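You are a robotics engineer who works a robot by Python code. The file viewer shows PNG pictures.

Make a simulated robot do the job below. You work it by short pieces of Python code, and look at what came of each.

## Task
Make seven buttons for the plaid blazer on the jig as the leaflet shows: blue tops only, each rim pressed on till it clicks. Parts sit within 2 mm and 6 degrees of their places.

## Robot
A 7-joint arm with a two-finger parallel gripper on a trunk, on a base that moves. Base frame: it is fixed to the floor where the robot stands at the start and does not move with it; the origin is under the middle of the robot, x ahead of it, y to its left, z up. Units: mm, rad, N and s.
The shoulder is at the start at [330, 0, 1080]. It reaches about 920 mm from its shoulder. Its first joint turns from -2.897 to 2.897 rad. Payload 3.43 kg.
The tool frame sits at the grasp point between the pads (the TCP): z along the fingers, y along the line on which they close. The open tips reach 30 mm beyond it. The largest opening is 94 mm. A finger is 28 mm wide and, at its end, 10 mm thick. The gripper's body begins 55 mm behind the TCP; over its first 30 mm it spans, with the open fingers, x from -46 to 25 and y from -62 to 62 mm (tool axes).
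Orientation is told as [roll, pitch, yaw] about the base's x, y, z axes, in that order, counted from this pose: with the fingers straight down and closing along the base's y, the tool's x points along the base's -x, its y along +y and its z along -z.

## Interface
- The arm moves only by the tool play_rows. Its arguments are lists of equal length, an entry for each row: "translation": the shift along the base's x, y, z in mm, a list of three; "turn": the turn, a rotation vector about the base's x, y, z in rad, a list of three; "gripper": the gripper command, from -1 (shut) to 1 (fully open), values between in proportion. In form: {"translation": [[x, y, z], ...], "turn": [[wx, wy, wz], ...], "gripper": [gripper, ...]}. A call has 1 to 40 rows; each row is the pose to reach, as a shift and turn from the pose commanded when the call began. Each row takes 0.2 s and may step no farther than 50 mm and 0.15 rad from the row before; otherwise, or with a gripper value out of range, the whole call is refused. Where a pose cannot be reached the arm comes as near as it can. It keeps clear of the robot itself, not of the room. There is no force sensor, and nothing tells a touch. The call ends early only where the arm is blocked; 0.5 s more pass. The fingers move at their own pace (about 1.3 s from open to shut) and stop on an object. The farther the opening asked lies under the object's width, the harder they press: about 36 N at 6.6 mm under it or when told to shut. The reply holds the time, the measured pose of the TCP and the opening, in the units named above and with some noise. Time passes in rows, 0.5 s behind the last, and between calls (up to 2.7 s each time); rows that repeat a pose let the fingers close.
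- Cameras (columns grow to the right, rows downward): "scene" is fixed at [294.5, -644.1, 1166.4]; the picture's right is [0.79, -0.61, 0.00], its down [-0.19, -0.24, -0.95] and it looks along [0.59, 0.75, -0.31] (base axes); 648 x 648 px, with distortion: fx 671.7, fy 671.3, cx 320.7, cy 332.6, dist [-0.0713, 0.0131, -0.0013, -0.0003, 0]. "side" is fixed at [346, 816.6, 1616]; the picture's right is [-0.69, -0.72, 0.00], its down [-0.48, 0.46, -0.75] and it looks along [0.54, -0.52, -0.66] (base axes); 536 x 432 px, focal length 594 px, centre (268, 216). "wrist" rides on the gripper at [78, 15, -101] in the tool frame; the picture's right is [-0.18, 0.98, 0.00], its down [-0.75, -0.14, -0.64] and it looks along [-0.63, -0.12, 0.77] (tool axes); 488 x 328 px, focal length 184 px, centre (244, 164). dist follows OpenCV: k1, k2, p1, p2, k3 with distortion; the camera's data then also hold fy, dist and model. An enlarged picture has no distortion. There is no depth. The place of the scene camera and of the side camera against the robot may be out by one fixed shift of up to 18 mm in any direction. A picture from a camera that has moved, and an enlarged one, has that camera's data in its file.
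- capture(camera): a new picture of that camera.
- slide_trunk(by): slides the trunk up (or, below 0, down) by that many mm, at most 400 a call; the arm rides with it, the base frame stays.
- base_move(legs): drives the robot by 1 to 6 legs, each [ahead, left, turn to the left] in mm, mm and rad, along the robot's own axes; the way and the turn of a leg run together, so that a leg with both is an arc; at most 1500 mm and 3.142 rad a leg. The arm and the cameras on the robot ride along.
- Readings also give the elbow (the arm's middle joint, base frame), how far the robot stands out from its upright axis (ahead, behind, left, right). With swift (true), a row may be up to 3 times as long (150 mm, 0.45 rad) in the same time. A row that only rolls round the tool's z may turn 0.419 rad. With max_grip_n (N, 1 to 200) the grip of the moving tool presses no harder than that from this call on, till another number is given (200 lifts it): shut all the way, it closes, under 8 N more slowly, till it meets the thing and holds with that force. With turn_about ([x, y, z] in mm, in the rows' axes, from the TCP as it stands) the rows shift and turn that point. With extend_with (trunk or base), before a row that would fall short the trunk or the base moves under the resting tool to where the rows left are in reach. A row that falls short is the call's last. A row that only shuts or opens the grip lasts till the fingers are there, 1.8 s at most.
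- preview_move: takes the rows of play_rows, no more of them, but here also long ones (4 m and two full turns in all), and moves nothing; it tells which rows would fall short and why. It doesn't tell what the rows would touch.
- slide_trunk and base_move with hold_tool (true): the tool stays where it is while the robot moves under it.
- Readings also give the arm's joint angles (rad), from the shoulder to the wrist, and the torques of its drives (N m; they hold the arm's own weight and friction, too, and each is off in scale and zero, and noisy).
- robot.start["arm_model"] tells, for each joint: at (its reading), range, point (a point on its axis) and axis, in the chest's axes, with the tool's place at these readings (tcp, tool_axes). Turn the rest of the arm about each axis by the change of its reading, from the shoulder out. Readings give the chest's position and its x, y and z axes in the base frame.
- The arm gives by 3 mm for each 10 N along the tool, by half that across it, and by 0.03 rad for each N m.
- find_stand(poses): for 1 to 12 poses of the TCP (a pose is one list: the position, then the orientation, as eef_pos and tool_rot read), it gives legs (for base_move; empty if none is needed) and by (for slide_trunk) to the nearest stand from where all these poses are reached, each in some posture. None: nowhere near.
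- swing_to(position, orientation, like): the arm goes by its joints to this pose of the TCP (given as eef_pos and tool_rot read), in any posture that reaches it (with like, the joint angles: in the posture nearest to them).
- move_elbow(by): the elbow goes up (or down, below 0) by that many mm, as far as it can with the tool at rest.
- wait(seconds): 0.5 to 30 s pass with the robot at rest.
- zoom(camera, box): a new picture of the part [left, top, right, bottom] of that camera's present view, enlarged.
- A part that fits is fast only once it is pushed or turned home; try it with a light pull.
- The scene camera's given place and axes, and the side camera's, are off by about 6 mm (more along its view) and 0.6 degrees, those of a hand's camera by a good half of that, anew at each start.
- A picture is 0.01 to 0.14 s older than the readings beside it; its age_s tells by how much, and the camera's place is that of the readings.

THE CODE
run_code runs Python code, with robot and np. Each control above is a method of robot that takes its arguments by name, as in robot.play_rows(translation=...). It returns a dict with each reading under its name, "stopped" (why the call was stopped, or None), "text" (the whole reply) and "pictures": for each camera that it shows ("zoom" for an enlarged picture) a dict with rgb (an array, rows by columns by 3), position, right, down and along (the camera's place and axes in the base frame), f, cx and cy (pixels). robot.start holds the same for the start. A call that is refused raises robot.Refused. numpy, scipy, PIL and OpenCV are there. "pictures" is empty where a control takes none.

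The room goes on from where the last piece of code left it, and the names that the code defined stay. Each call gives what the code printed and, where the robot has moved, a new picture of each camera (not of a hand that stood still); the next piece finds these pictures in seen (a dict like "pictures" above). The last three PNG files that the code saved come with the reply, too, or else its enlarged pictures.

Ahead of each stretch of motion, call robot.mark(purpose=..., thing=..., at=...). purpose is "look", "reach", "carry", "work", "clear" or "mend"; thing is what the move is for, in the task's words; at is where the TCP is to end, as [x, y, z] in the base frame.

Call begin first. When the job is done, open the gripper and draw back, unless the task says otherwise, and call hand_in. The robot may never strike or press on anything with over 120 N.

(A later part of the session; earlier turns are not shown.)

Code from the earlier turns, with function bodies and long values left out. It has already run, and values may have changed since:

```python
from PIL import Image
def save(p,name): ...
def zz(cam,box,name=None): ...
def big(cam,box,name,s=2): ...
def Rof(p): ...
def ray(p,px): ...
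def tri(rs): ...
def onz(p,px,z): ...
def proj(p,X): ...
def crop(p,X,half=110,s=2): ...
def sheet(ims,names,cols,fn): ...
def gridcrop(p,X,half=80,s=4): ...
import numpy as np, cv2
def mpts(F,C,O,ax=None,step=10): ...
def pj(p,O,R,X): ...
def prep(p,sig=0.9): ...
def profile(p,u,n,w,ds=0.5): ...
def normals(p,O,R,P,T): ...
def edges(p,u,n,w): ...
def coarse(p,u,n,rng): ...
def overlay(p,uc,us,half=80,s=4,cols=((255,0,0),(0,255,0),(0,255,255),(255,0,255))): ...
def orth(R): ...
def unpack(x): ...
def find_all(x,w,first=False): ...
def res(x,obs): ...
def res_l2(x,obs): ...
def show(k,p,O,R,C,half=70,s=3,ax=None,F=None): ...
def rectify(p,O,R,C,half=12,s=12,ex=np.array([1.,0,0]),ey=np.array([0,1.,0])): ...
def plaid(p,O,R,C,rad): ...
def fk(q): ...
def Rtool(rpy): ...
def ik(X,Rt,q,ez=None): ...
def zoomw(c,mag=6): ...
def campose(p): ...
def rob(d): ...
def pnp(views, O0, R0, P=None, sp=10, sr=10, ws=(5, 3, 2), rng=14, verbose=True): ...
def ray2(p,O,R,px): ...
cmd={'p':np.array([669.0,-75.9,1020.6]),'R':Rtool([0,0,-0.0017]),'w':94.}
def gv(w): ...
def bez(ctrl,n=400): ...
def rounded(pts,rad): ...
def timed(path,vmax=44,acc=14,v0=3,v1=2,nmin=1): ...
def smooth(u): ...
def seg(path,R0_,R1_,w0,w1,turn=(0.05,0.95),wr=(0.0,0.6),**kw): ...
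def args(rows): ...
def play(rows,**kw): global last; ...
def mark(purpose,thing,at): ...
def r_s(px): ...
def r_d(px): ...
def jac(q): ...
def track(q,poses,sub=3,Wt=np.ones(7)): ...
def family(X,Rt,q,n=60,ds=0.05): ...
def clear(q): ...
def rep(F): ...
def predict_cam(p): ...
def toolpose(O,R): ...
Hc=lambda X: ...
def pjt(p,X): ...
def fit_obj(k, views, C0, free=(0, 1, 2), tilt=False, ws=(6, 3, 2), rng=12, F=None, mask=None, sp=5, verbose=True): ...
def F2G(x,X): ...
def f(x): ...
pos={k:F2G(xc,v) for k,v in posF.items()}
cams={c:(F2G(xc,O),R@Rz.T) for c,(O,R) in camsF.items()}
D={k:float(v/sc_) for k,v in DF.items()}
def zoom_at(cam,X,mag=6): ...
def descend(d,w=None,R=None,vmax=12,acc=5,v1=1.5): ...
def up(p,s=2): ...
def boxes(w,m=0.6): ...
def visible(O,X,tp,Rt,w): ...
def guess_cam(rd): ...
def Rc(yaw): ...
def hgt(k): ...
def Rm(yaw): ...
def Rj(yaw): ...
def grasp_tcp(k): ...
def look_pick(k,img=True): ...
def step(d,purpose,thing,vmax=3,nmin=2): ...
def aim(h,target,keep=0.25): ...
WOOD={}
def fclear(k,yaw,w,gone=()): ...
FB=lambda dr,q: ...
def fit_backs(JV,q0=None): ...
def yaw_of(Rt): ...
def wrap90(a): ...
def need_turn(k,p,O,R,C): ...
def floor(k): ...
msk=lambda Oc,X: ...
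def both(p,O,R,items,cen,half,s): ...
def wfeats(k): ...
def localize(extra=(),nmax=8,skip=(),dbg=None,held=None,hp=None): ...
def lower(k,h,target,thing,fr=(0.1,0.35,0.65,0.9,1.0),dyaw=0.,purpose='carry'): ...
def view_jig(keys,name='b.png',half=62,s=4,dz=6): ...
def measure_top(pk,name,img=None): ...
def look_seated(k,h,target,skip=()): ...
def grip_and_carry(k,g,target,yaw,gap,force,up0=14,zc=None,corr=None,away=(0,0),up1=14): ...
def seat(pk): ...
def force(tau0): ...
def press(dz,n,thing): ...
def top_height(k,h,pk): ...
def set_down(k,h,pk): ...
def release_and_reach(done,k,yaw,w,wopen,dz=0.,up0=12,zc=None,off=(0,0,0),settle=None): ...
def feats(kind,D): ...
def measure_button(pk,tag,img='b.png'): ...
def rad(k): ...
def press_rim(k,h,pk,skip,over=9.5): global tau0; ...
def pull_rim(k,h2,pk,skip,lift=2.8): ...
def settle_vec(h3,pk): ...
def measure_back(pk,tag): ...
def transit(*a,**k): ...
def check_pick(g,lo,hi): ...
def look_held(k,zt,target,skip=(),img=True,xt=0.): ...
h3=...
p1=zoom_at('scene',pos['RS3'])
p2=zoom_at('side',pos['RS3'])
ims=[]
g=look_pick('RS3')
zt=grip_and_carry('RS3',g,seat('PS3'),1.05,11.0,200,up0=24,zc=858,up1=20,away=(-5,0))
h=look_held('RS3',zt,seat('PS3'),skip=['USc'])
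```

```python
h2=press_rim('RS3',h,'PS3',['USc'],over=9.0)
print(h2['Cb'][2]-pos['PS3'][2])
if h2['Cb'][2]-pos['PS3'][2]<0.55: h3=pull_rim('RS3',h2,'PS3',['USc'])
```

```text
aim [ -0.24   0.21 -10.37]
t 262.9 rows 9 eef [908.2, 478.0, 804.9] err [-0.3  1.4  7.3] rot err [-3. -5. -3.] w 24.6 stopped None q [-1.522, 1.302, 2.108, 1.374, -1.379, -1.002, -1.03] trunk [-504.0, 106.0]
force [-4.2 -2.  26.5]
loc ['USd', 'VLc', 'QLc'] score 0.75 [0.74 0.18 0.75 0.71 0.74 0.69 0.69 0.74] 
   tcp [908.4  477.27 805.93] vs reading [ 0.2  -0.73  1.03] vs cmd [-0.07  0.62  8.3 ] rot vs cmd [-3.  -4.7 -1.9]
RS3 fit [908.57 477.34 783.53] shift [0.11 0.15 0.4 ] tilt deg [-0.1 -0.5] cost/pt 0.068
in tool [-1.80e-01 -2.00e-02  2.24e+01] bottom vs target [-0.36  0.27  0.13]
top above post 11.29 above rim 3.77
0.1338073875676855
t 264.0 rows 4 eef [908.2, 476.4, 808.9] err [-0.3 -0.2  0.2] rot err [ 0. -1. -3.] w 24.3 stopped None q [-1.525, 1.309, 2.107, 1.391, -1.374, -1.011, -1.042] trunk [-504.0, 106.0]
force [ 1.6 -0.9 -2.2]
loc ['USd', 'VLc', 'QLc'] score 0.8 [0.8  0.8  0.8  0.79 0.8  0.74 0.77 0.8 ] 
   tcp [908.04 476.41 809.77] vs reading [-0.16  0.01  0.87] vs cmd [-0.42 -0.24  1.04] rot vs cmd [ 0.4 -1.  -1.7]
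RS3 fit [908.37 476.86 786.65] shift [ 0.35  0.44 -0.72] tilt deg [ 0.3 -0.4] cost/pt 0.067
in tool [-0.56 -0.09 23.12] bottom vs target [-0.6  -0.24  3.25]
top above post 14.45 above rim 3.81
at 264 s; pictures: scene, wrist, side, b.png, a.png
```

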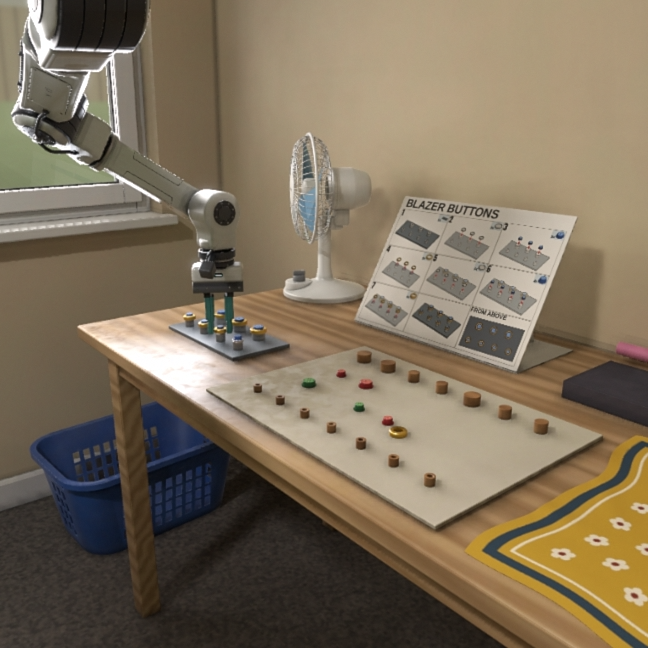

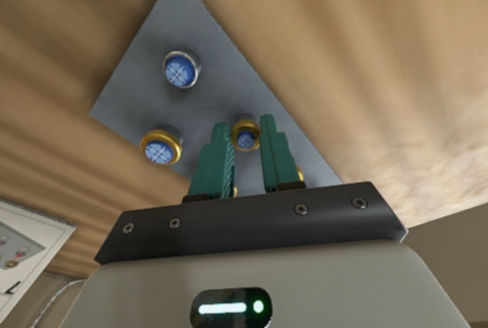

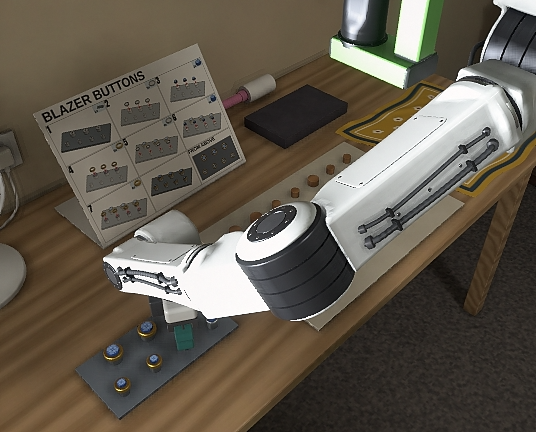

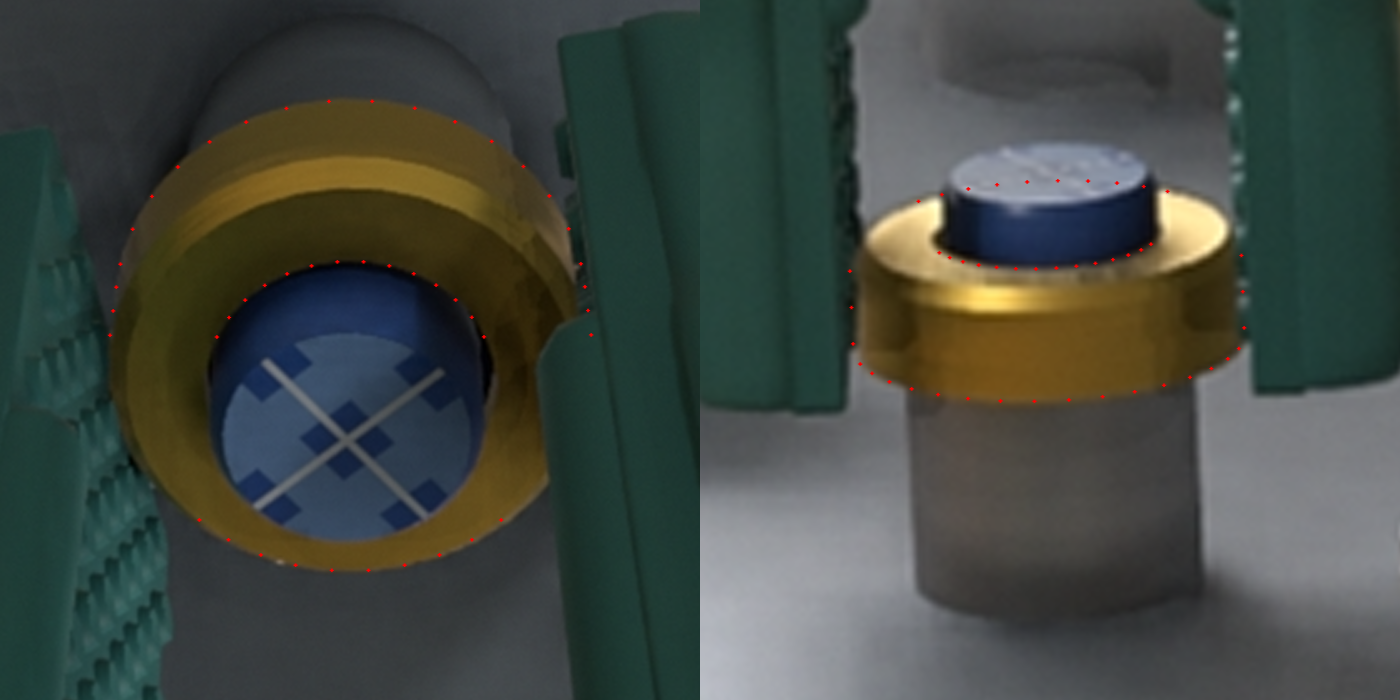

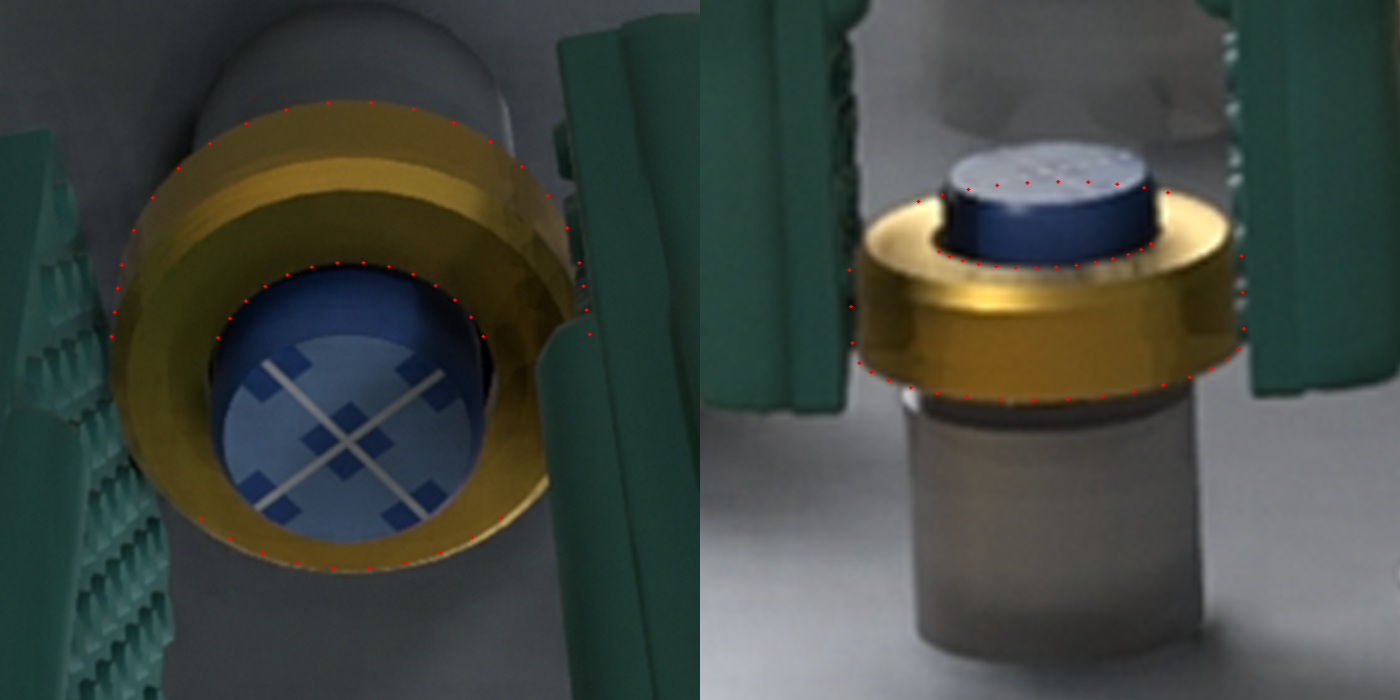

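```python
print([ (y,fclear('RS4',y,37)) for y in (0.55,0.7,0.85,1.0)])
release_and_reach('RS3','RS4',1.0,w=37,wopen=37,dz=0.2,up0=16,zc=855,settle=settle_vec(h3,'PS3'))
measure_button('PS3','c')
g=look_pick('RS4')
```

```text
[(0.55, (7.1, 'TSr2')), (0.7, (10.2, 'TSr2')), (0.85, (12.6, 'TSr2')), (1.0, (14.3, 'TSr2'))]
settle [-0.23 -0.15 -3.37]
t 269.2 rows 23 eef [901.2, -32.4, 790.1] err [-0.3  0.   0.2] rot err [ 2. -3. -1.] w 37.5 stopped None q [-0.578, 0.949, 1.909, 1.698, -0.895, -1.375, -2.299] trunk [-504.0, 106.0]
elbow [849.5, 283.3, 1083.7] 144
PS3 rim vs post [ 0.13 -0.06  7.48] tilt 0.5 top vs post [ 0.71  0.02 11.44] plaid vs jig -0.47
loc ['RS4', 'TSr2'] score 0.84 [0.84 0.84 0.84 0.84 0.84 0.83 0.84 0.84] 
   tcp [901.28 -33.33 790.82] vs reading [ 0.08 -0.93  0.72] vs cmd [-0.2  -0.93  0.93] rot vs cmd [ 2.2 -3.1 -2.2]
part in tool [-0.89  1.02 25.33] tips under top 4.67
at 269 s; pictures: scene, wrist, side, b.png, a.png
```

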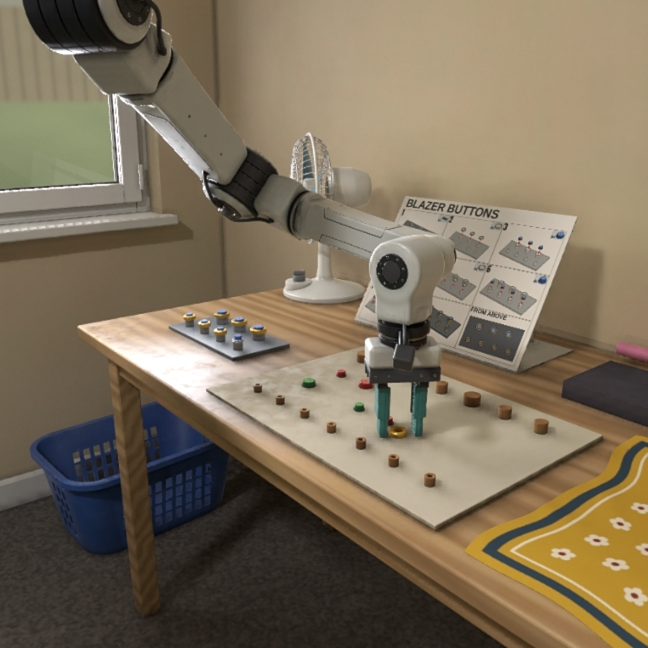

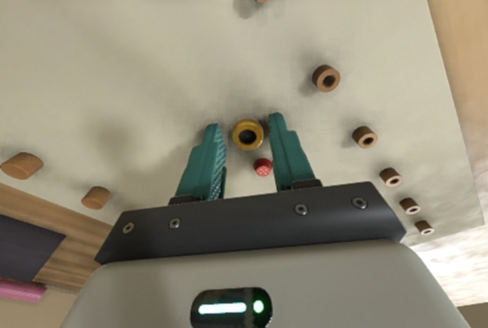

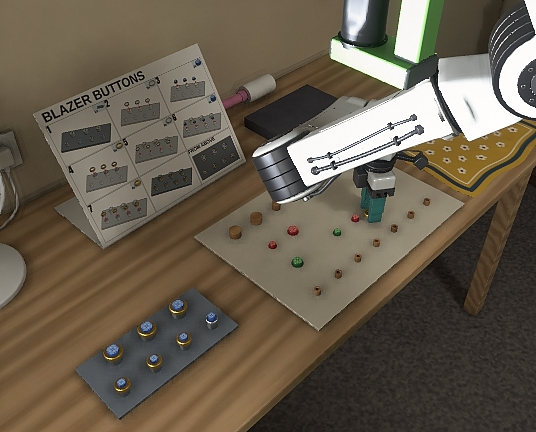

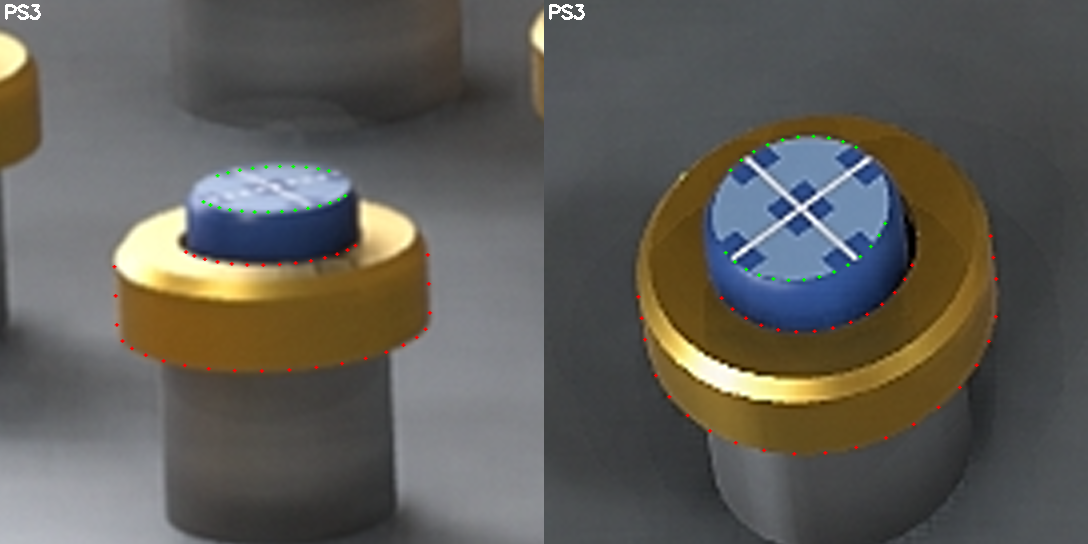

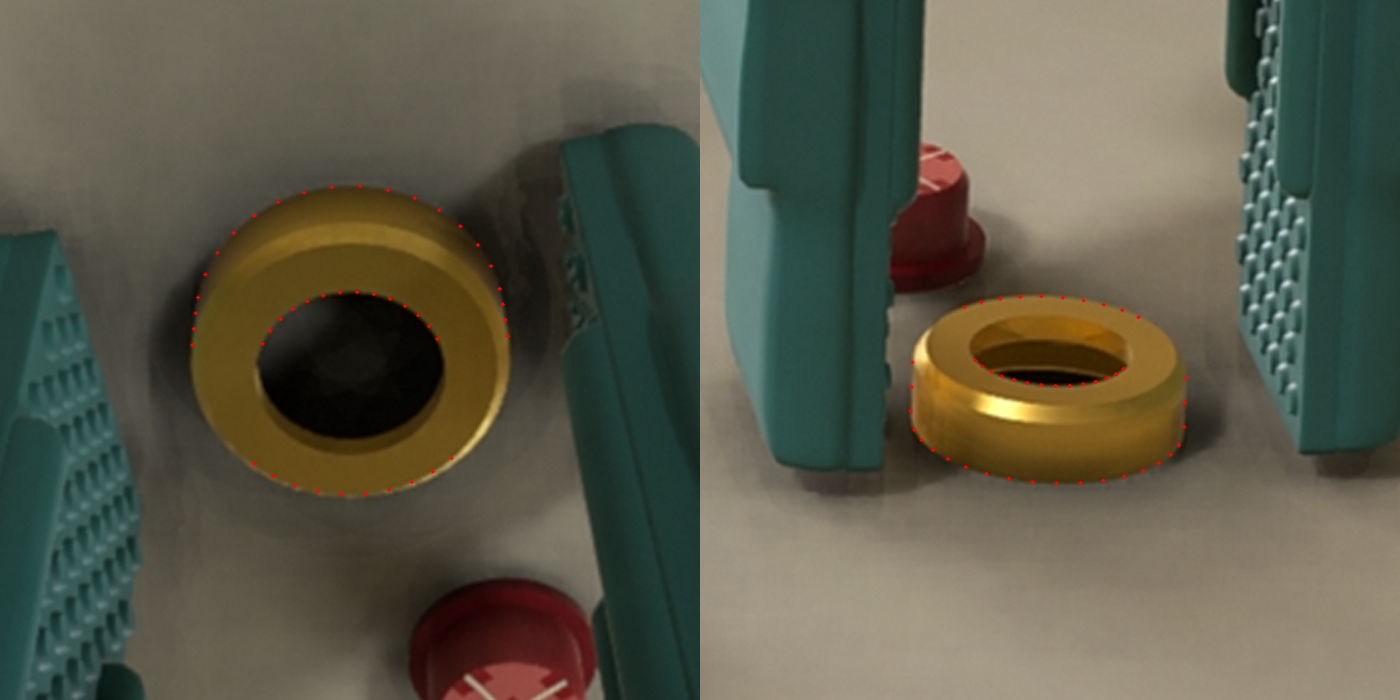

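```python
corr=g['Rt']@np.array([g['ct'][0],g['ct'][1],0])*0.8+[0,0,-1.4]; print(corr.round(2))
zt=grip_and_carry('RS4',g,seat('PS4'),0.55,11.0,200,up0=24,zc=858,up1=20,corr=corr)
h=look_held('RS4',zt,seat('PS4'),skip=['USd'])
```

```text
[-0.3   1.04 -1.4 ]
t 274.1 rows 21 eef [909.2, 413.1, 818.1] err [-0.7  0.5  0.3] rot err [ 4. -2. -0.] w 24.4 stopped None q [-1.445, 1.379, 2.19, 1.559, -1.344, -0.962, -0.799] trunk [-504.0, 106.0]
elbow [658.0, 503.7, 1218.0] 59
loc ['VSc', 'QSc', 'VLc', 'QLc', 'VSb', 'QSb'] score 0.79 [0.79 0.79 0.79 0.79 0.79 0.79 0.79 0.79] 
   tcp [910.12 412.55 817.6 ] vs reading [ 0.92 -0.55 -0.5 ] vs cmd [ 0.22 -0.06 -0.23] rot vs cmd [ 4.3 -3.   2.3]
RS4 fit [909.47 412.29 794.39] shift [-0.68 -0.37  0.73] tilt deg [ 0.3 -0.4] cost/pt 0.049
in tool [ 0.77  0.04 23.2 ] bottom vs target [-0.62 -0.66 11.  ]
at 274 s; pictures: scene, wrist, side, a.png
```

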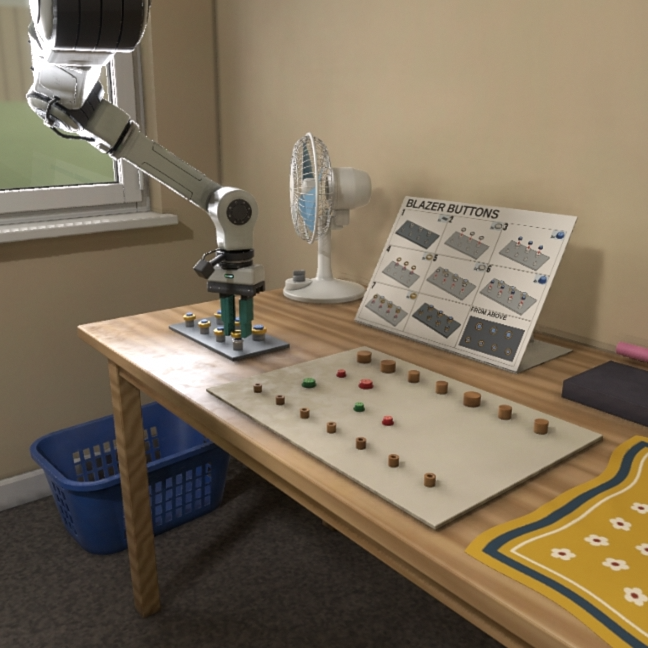

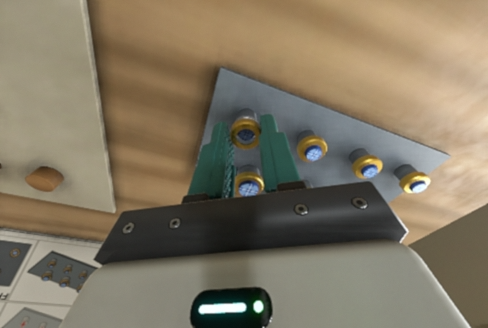

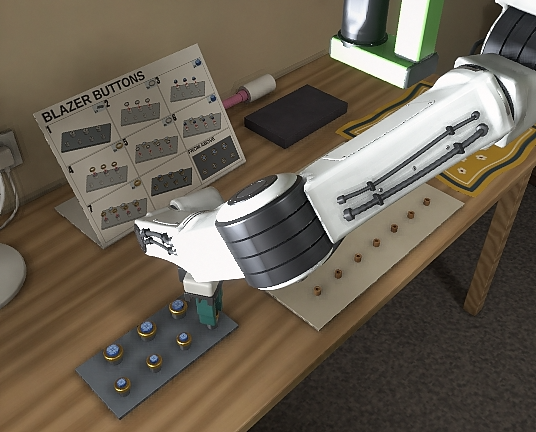

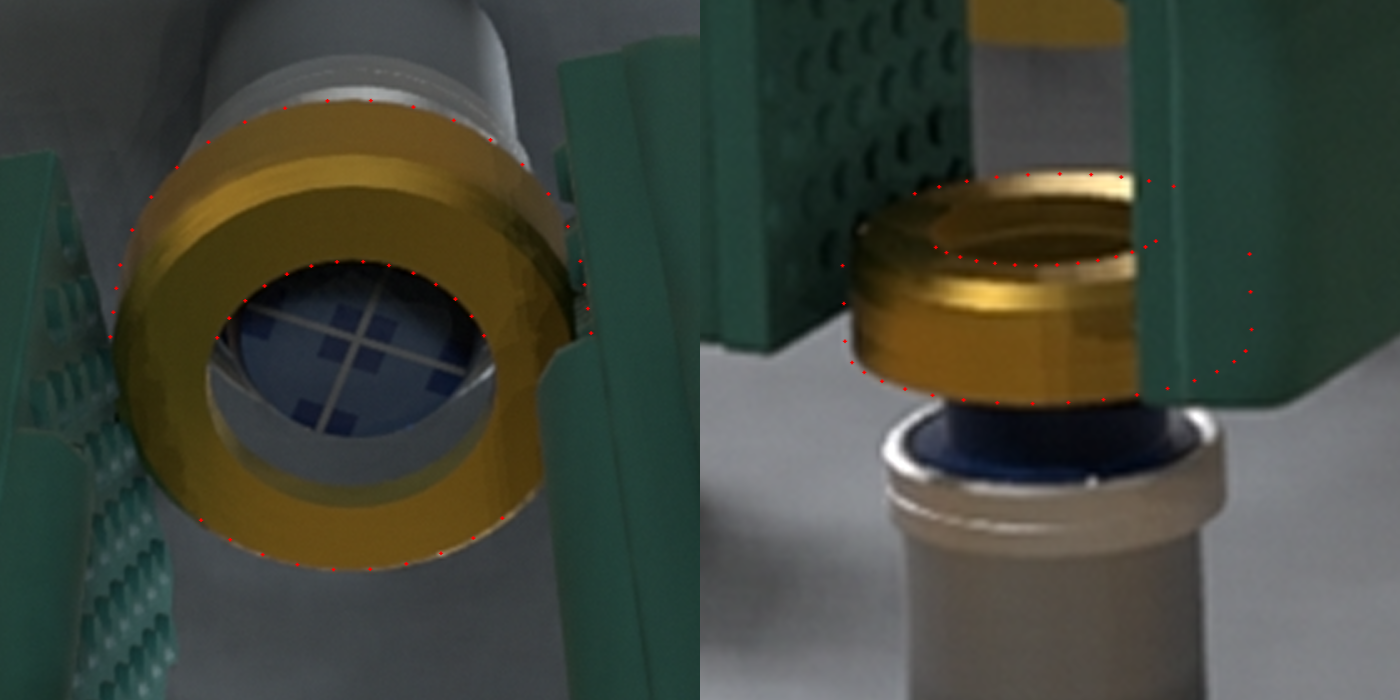

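```python
h2=press_rim('RS4',h,'PS4',['USd'],over=9.0)
print(h2['Cb'][2]-pos['PS4'][2])
if h2['Cb'][2]-pos['PS4'][2]<0.55: h3=pull_rim('RS4',h2,'PS4',['USd'])
```

```text
aim [  0.6    0.47 -11.57]
t 276.2 rows 9 eef [910.2, 415.0, 803.4] err [-0.3  1.9  6.1] rot err [-1. -2.  5.] w 24.8 stopped None q [-1.431, 1.363, 2.206, 1.524, -1.349, -0.942, -0.789] trunk [-504.0, 106.0]
force [-5.2  0.5 25.7]
loc ['VSc', 'QSc', 'QSb'] score 0.73 [0.73 0.5  0.73 0.73 0.73 0.73 0.73 0.73] 
   tcp [911.04 414.11 804.1 ] vs reading [ 0.84 -0.89  0.7 ] vs cmd [0.55 1.03 6.85] rot vs cmd [-0.9 -1.6  4.9]
RS4 fit [910.11 413.54 783.28] shift [-0.92 -0.55  1.57] tilt deg [0.3 0.1] cost/pt 0.02
in tool [1.080e+00 2.000e-02 2.083e+01] bottom vs target [ 0.02  0.53 -0.12]
top above post 11.32 above rim 4.05
-0.11791987137246451
t 277.3 rows 4 eef [910.4, 413.2, 806.8] err [-0.1  0.1 -0.1] rot err [ 1. -2.  3.] w 24.4 stopped None q [-1.435, 1.37, 2.203, 1.538, -1.346, -0.946, -0.794] trunk [-504.0, 106.0]
force [-1.4 -0.6 -0.1]
loc ['VSc', 'QSc', 'QSb'] score 0.74 [0.74 0.74 0.74 0.74 0.74 0.74 0.74 0.74] 
   tcp [910.22 412.72 807.59] vs reading [-0.18 -0.48  0.79] vs cmd [-0.28 -0.35  0.69] rot vs cmd [ 3.1 -2.3  3. ]
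RS4 fit [909.7  412.39 786.03] shift [-0.53 -0.39 -0.74] tilt deg [-0.5 -0.2] cost/pt 0.046
in tool [ 0.65 -0.06 21.57] bottom vs target [-0.29 -0.58  2.63]
top above post 14.13 above rim 4.11
at 277 s; pictures: scene, wrist, side, b.png, a.png
```

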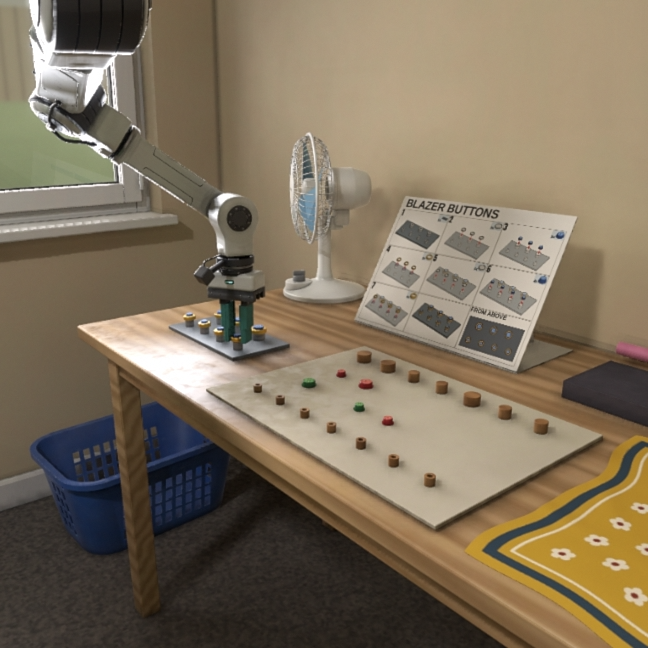

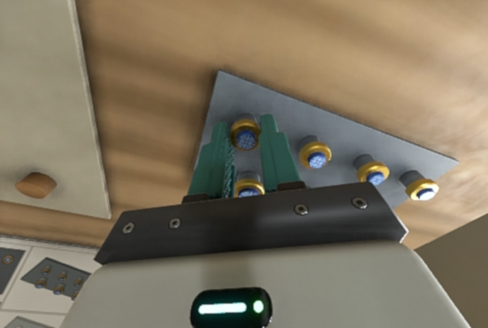

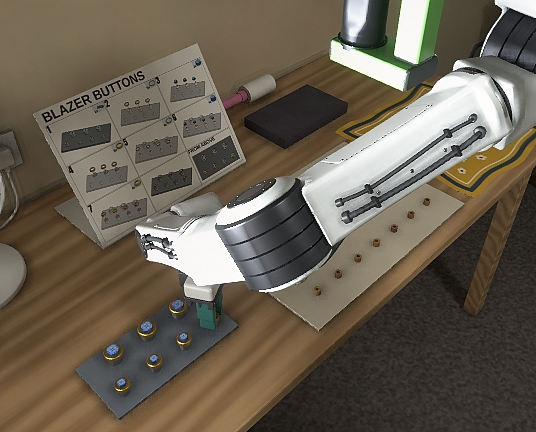

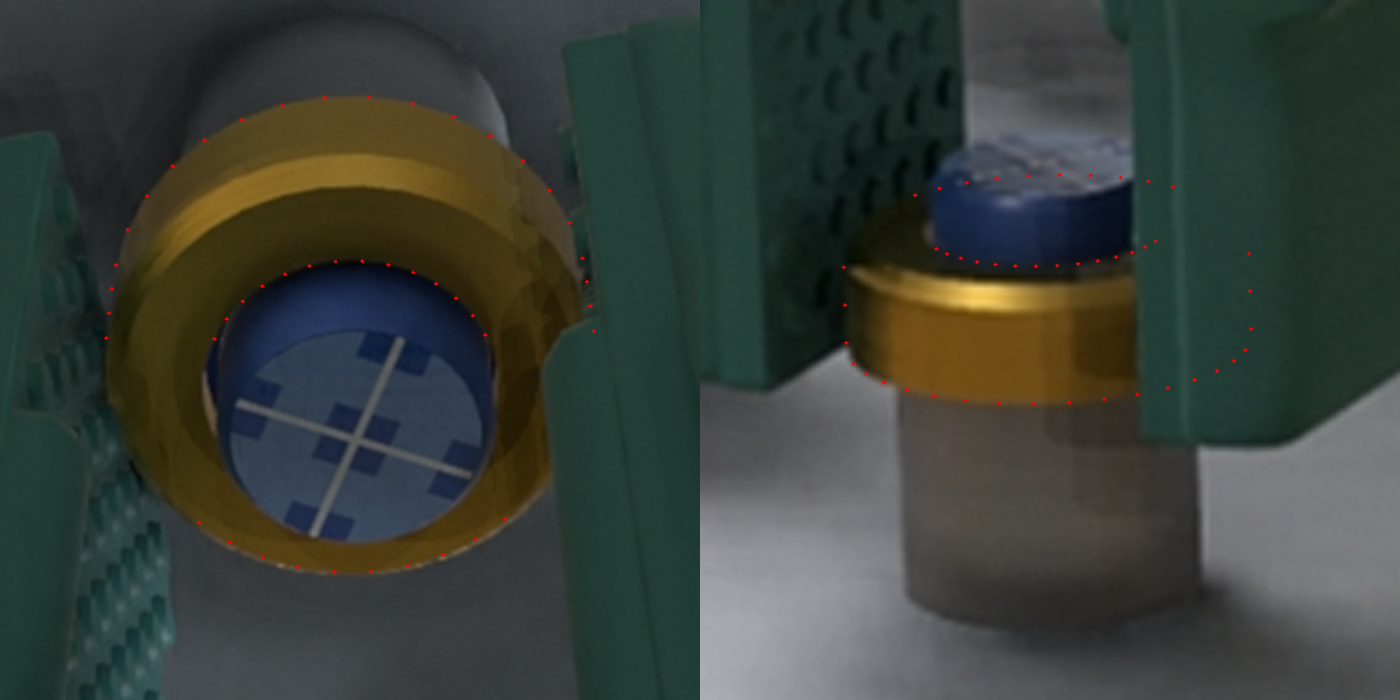

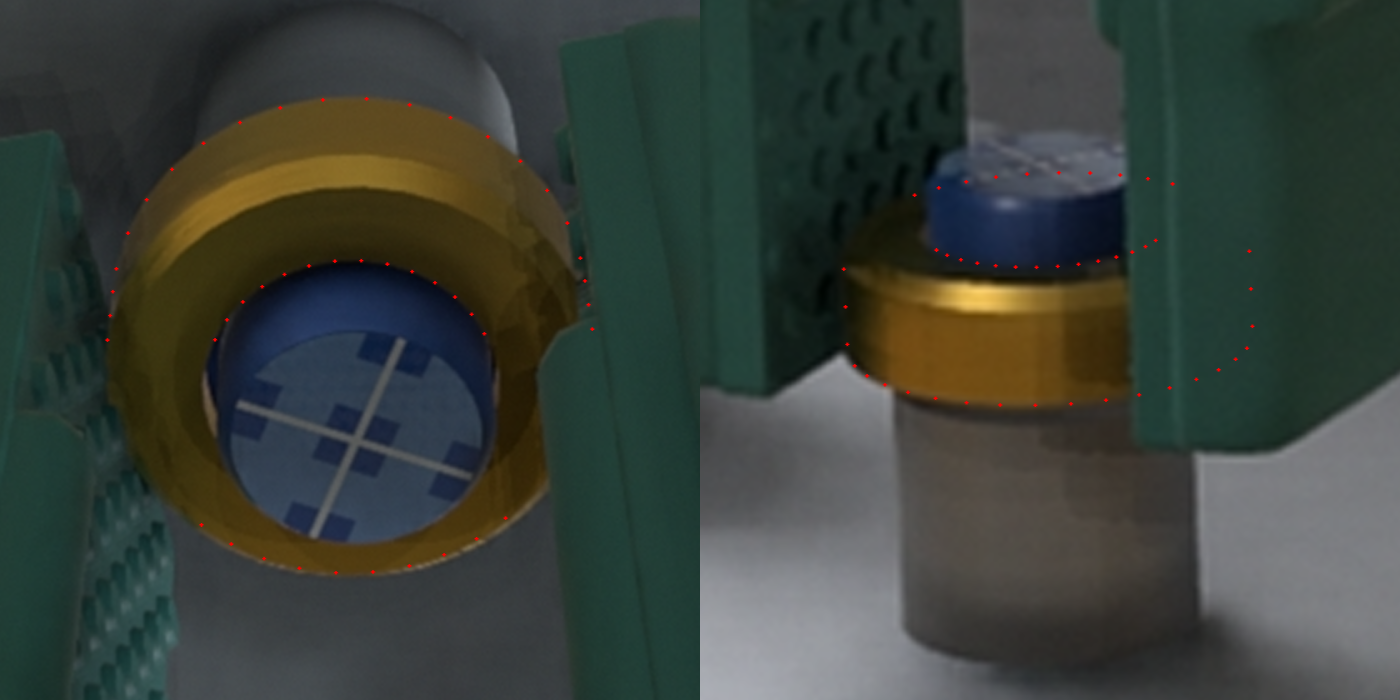

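```python
s=settle_vec(h3,'PS4'); p0=cmd['p'].copy(); R0=cmd['R']
rows=[(p0+s*0.5,R0,0),(p0+s,R0,0),(p0+s,R0,38)]
q=p0+s; end=np.array([890.,235.,895.])
rows+=[(q+[0,0,6],R0,38),(q+[0,0,18],R0,38)]
a=q+[0,0,18]; c1=q+[0,0,70]; c2=np.array([900,345,890.])
ts=[0.14,0.3,0.46,0.61,0.75,0.87,0.96,1.0]
for i,t in enumerate(ts):
    P=(1-t)**3*a+3*(1-t)**2*t*c1+3*(1-t)*t*t*c2+t**3*end
    rows.append((P,R0,min(94,38+56*(i)/6)))
A=args(rows)
print(np.linalg.norm(np.diff(np.array([r[0] for r in rows]),axis=0),axis=1).round(1), np.round(A['gripper'],2))
pv=robot.preview_move(**A)['text']; print(pv)
if 'every row is in reach' in pv:
    mark('clear','the last finished button',end)
    r=play(rows); print(r['elbow'],round(clear(np.array(r['joint angles']))))
```

```text
settle [-0.4   0.21 -3.01]
[ 1.5  0.   6.  12.  20.2 22.7 26.9 31.1 34.6 33.9 27.9 13.1] [-1.   -1.   -0.19 -0.19 -0.19 -0.19  0.01  0.21  0.4   0.6   0.8   1.
  1.  ]
every row is in reach
t 280.7 rows 13 eef [890.0, 235.5, 894.5] err [ 0.   0.5 -0.5] rot err [ 1. -4.  3.] w 93.9 stopped None q [-1.281, 1.396, 2.072, 2.046, -1.164, -1.222, -1.435] trunk [-504.0, 106.0]
[720.9, 490.1, 1227.4] 56
at 281 s; pictures: scene, wrist, side
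```

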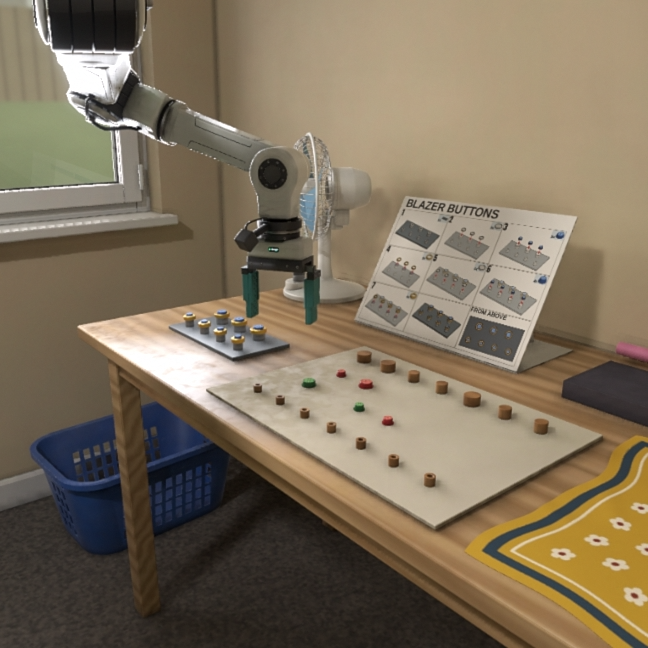

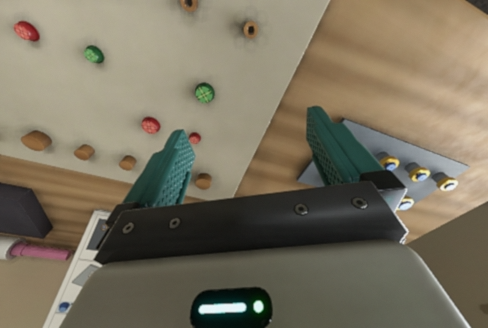

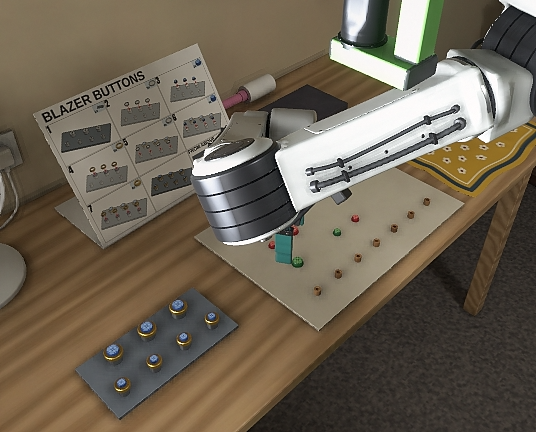

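```python
for pk,t in [('PL1','a'),('PL2','b'),('PL3','c'),('PS1','a'),('PS2','b'),('PS3','c'),('PS4','d')]:
    measure_button(pk,t)
z1=robot.zoom(camera='side',box=[65,275,250,425])['pictures']['zoom']['rgb']
z2=robot.zoom(camera='scene',box=[160,285,300,375])['pictures']['zoom']['rgb']
a=Image.fromarray(z1); b=Image.fromarray(z2)
a=a.resize((int(a.width*700/a.height),700),Image.LANCZOS); b=b.resize((int(b.width*700/b.height),700),Image.LANCZOS)
im=np.hstack([np.array(a),np.array(b)]); print(im.shape)
Image.fromarray(im).save('a.png')
s0=robot.start['pictures']['scene']['rgb']; s1=robot.capture(camera='scene')['pictures']['scene']['rgb']
Image.fromarray(np.hstack([s0,s1])).save('c.png')
```

```text
PL1 rim vs post [0.28 0.03 7.66] tilt 0.2 top vs post [ 0.45 -0.07 11.69] plaid vs jig -0.35
PL2 rim vs post [-0.45  0.19  7.58] tilt 0.5 top vs post [-0.4  -0.27 11.62] plaid vs jig -1.53
PL3 rim vs post [-0.26 -0.36  7.6 ] tilt 0.5 top vs post [-0.11 -0.29 11.67] plaid vs jig 0.35
PS1 rim vs post [0.37 0.03 7.69] tilt 0.4 top vs post [ 1.02  0.19 11.56] plaid vs jig 0.12
PS2 rim vs post [ 0.27 -0.18  7.69] tilt 0.4 top vs post [ 0.59 -0.37 11.64] plaid vs jig 0.54
PS3 rim vs post [ 0.13 -0.06  7.47] tilt 0.5 top vs post [7.100e-01 1.000e-02 1.144e+01] plaid vs jig -0.47
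PS4 rim vs post [ 0.2  -0.31  7.51] tilt 0.5 top vs post [ 0.55 -0.13 11.47] plaid vs jig -0.65
(700, 1568, 3)
at 281 s; pictures: b.png, a.png, c.png
```

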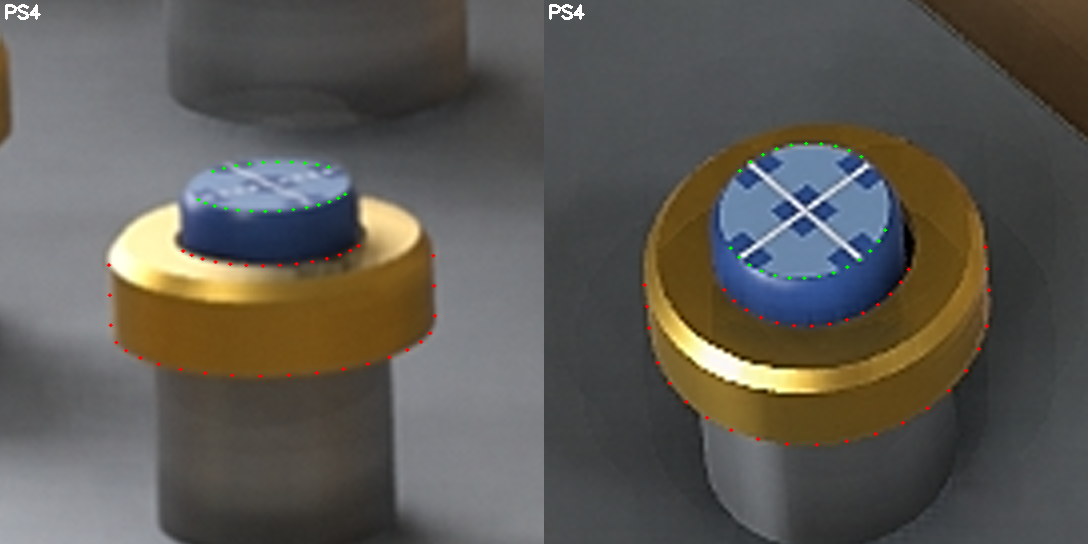

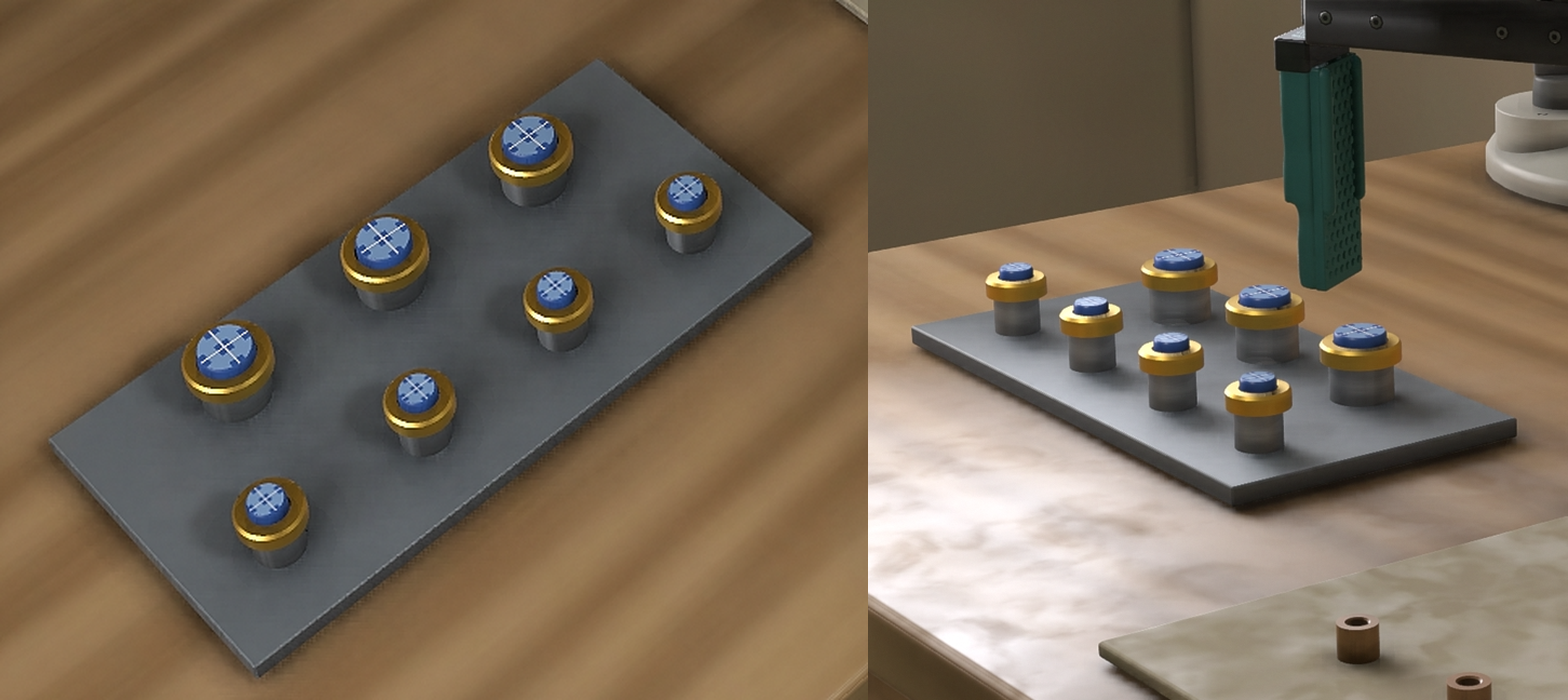

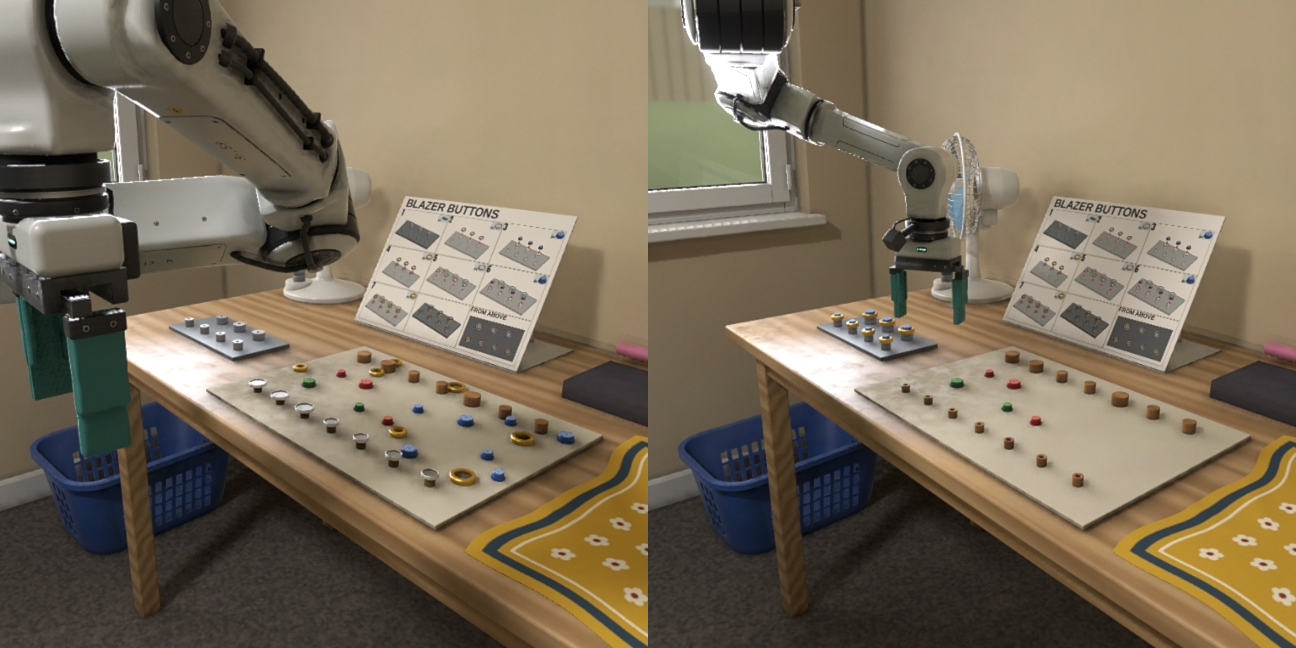

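```python
z1=robot.zoom(camera='scene',box=[450,298,545,370])['pictures']['zoom']['rgb']
z2=robot.zoom(camera='scene',box=[355,190,585,375])['pictures']['zoom']['rgb']
a=Image.fromarray(z1); b=Image.fromarray(z2)
a=a.resize((int(a.width*800/a.height),800),Image.LANCZOS); b=b.resize((int(b.width*800/b.height),800),Image.LANCZOS)
im=np.hstack([np.array(a),np.array(b)]); print(im.shape)
Image.fromarray(im).save('d.png')
```

```text
(800, 1600, 3)
at 281 s; pictures: d.png
```

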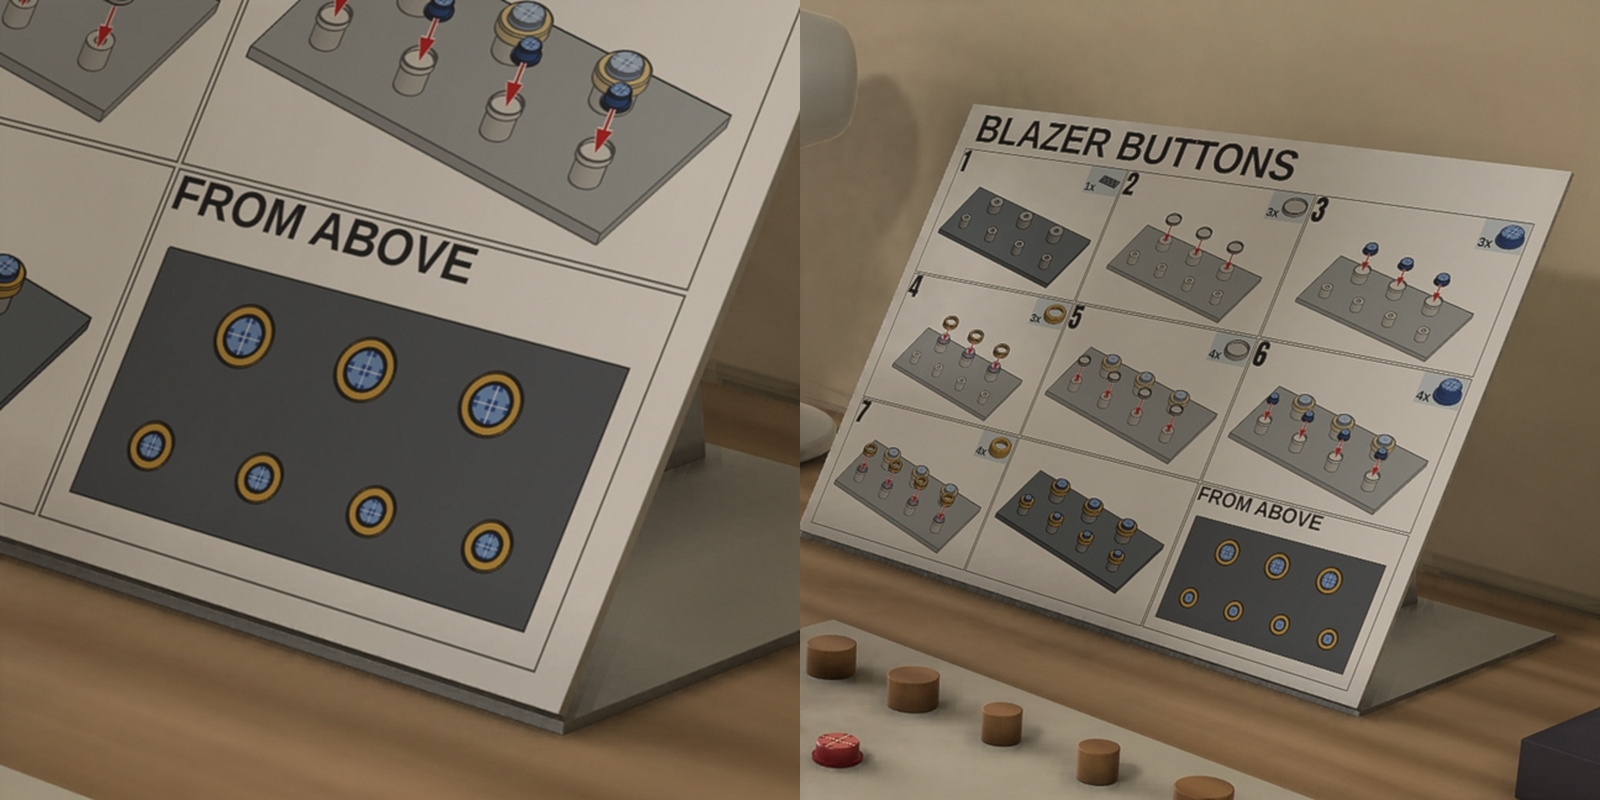

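Request:
hand_in()

```text
Handed in.
```

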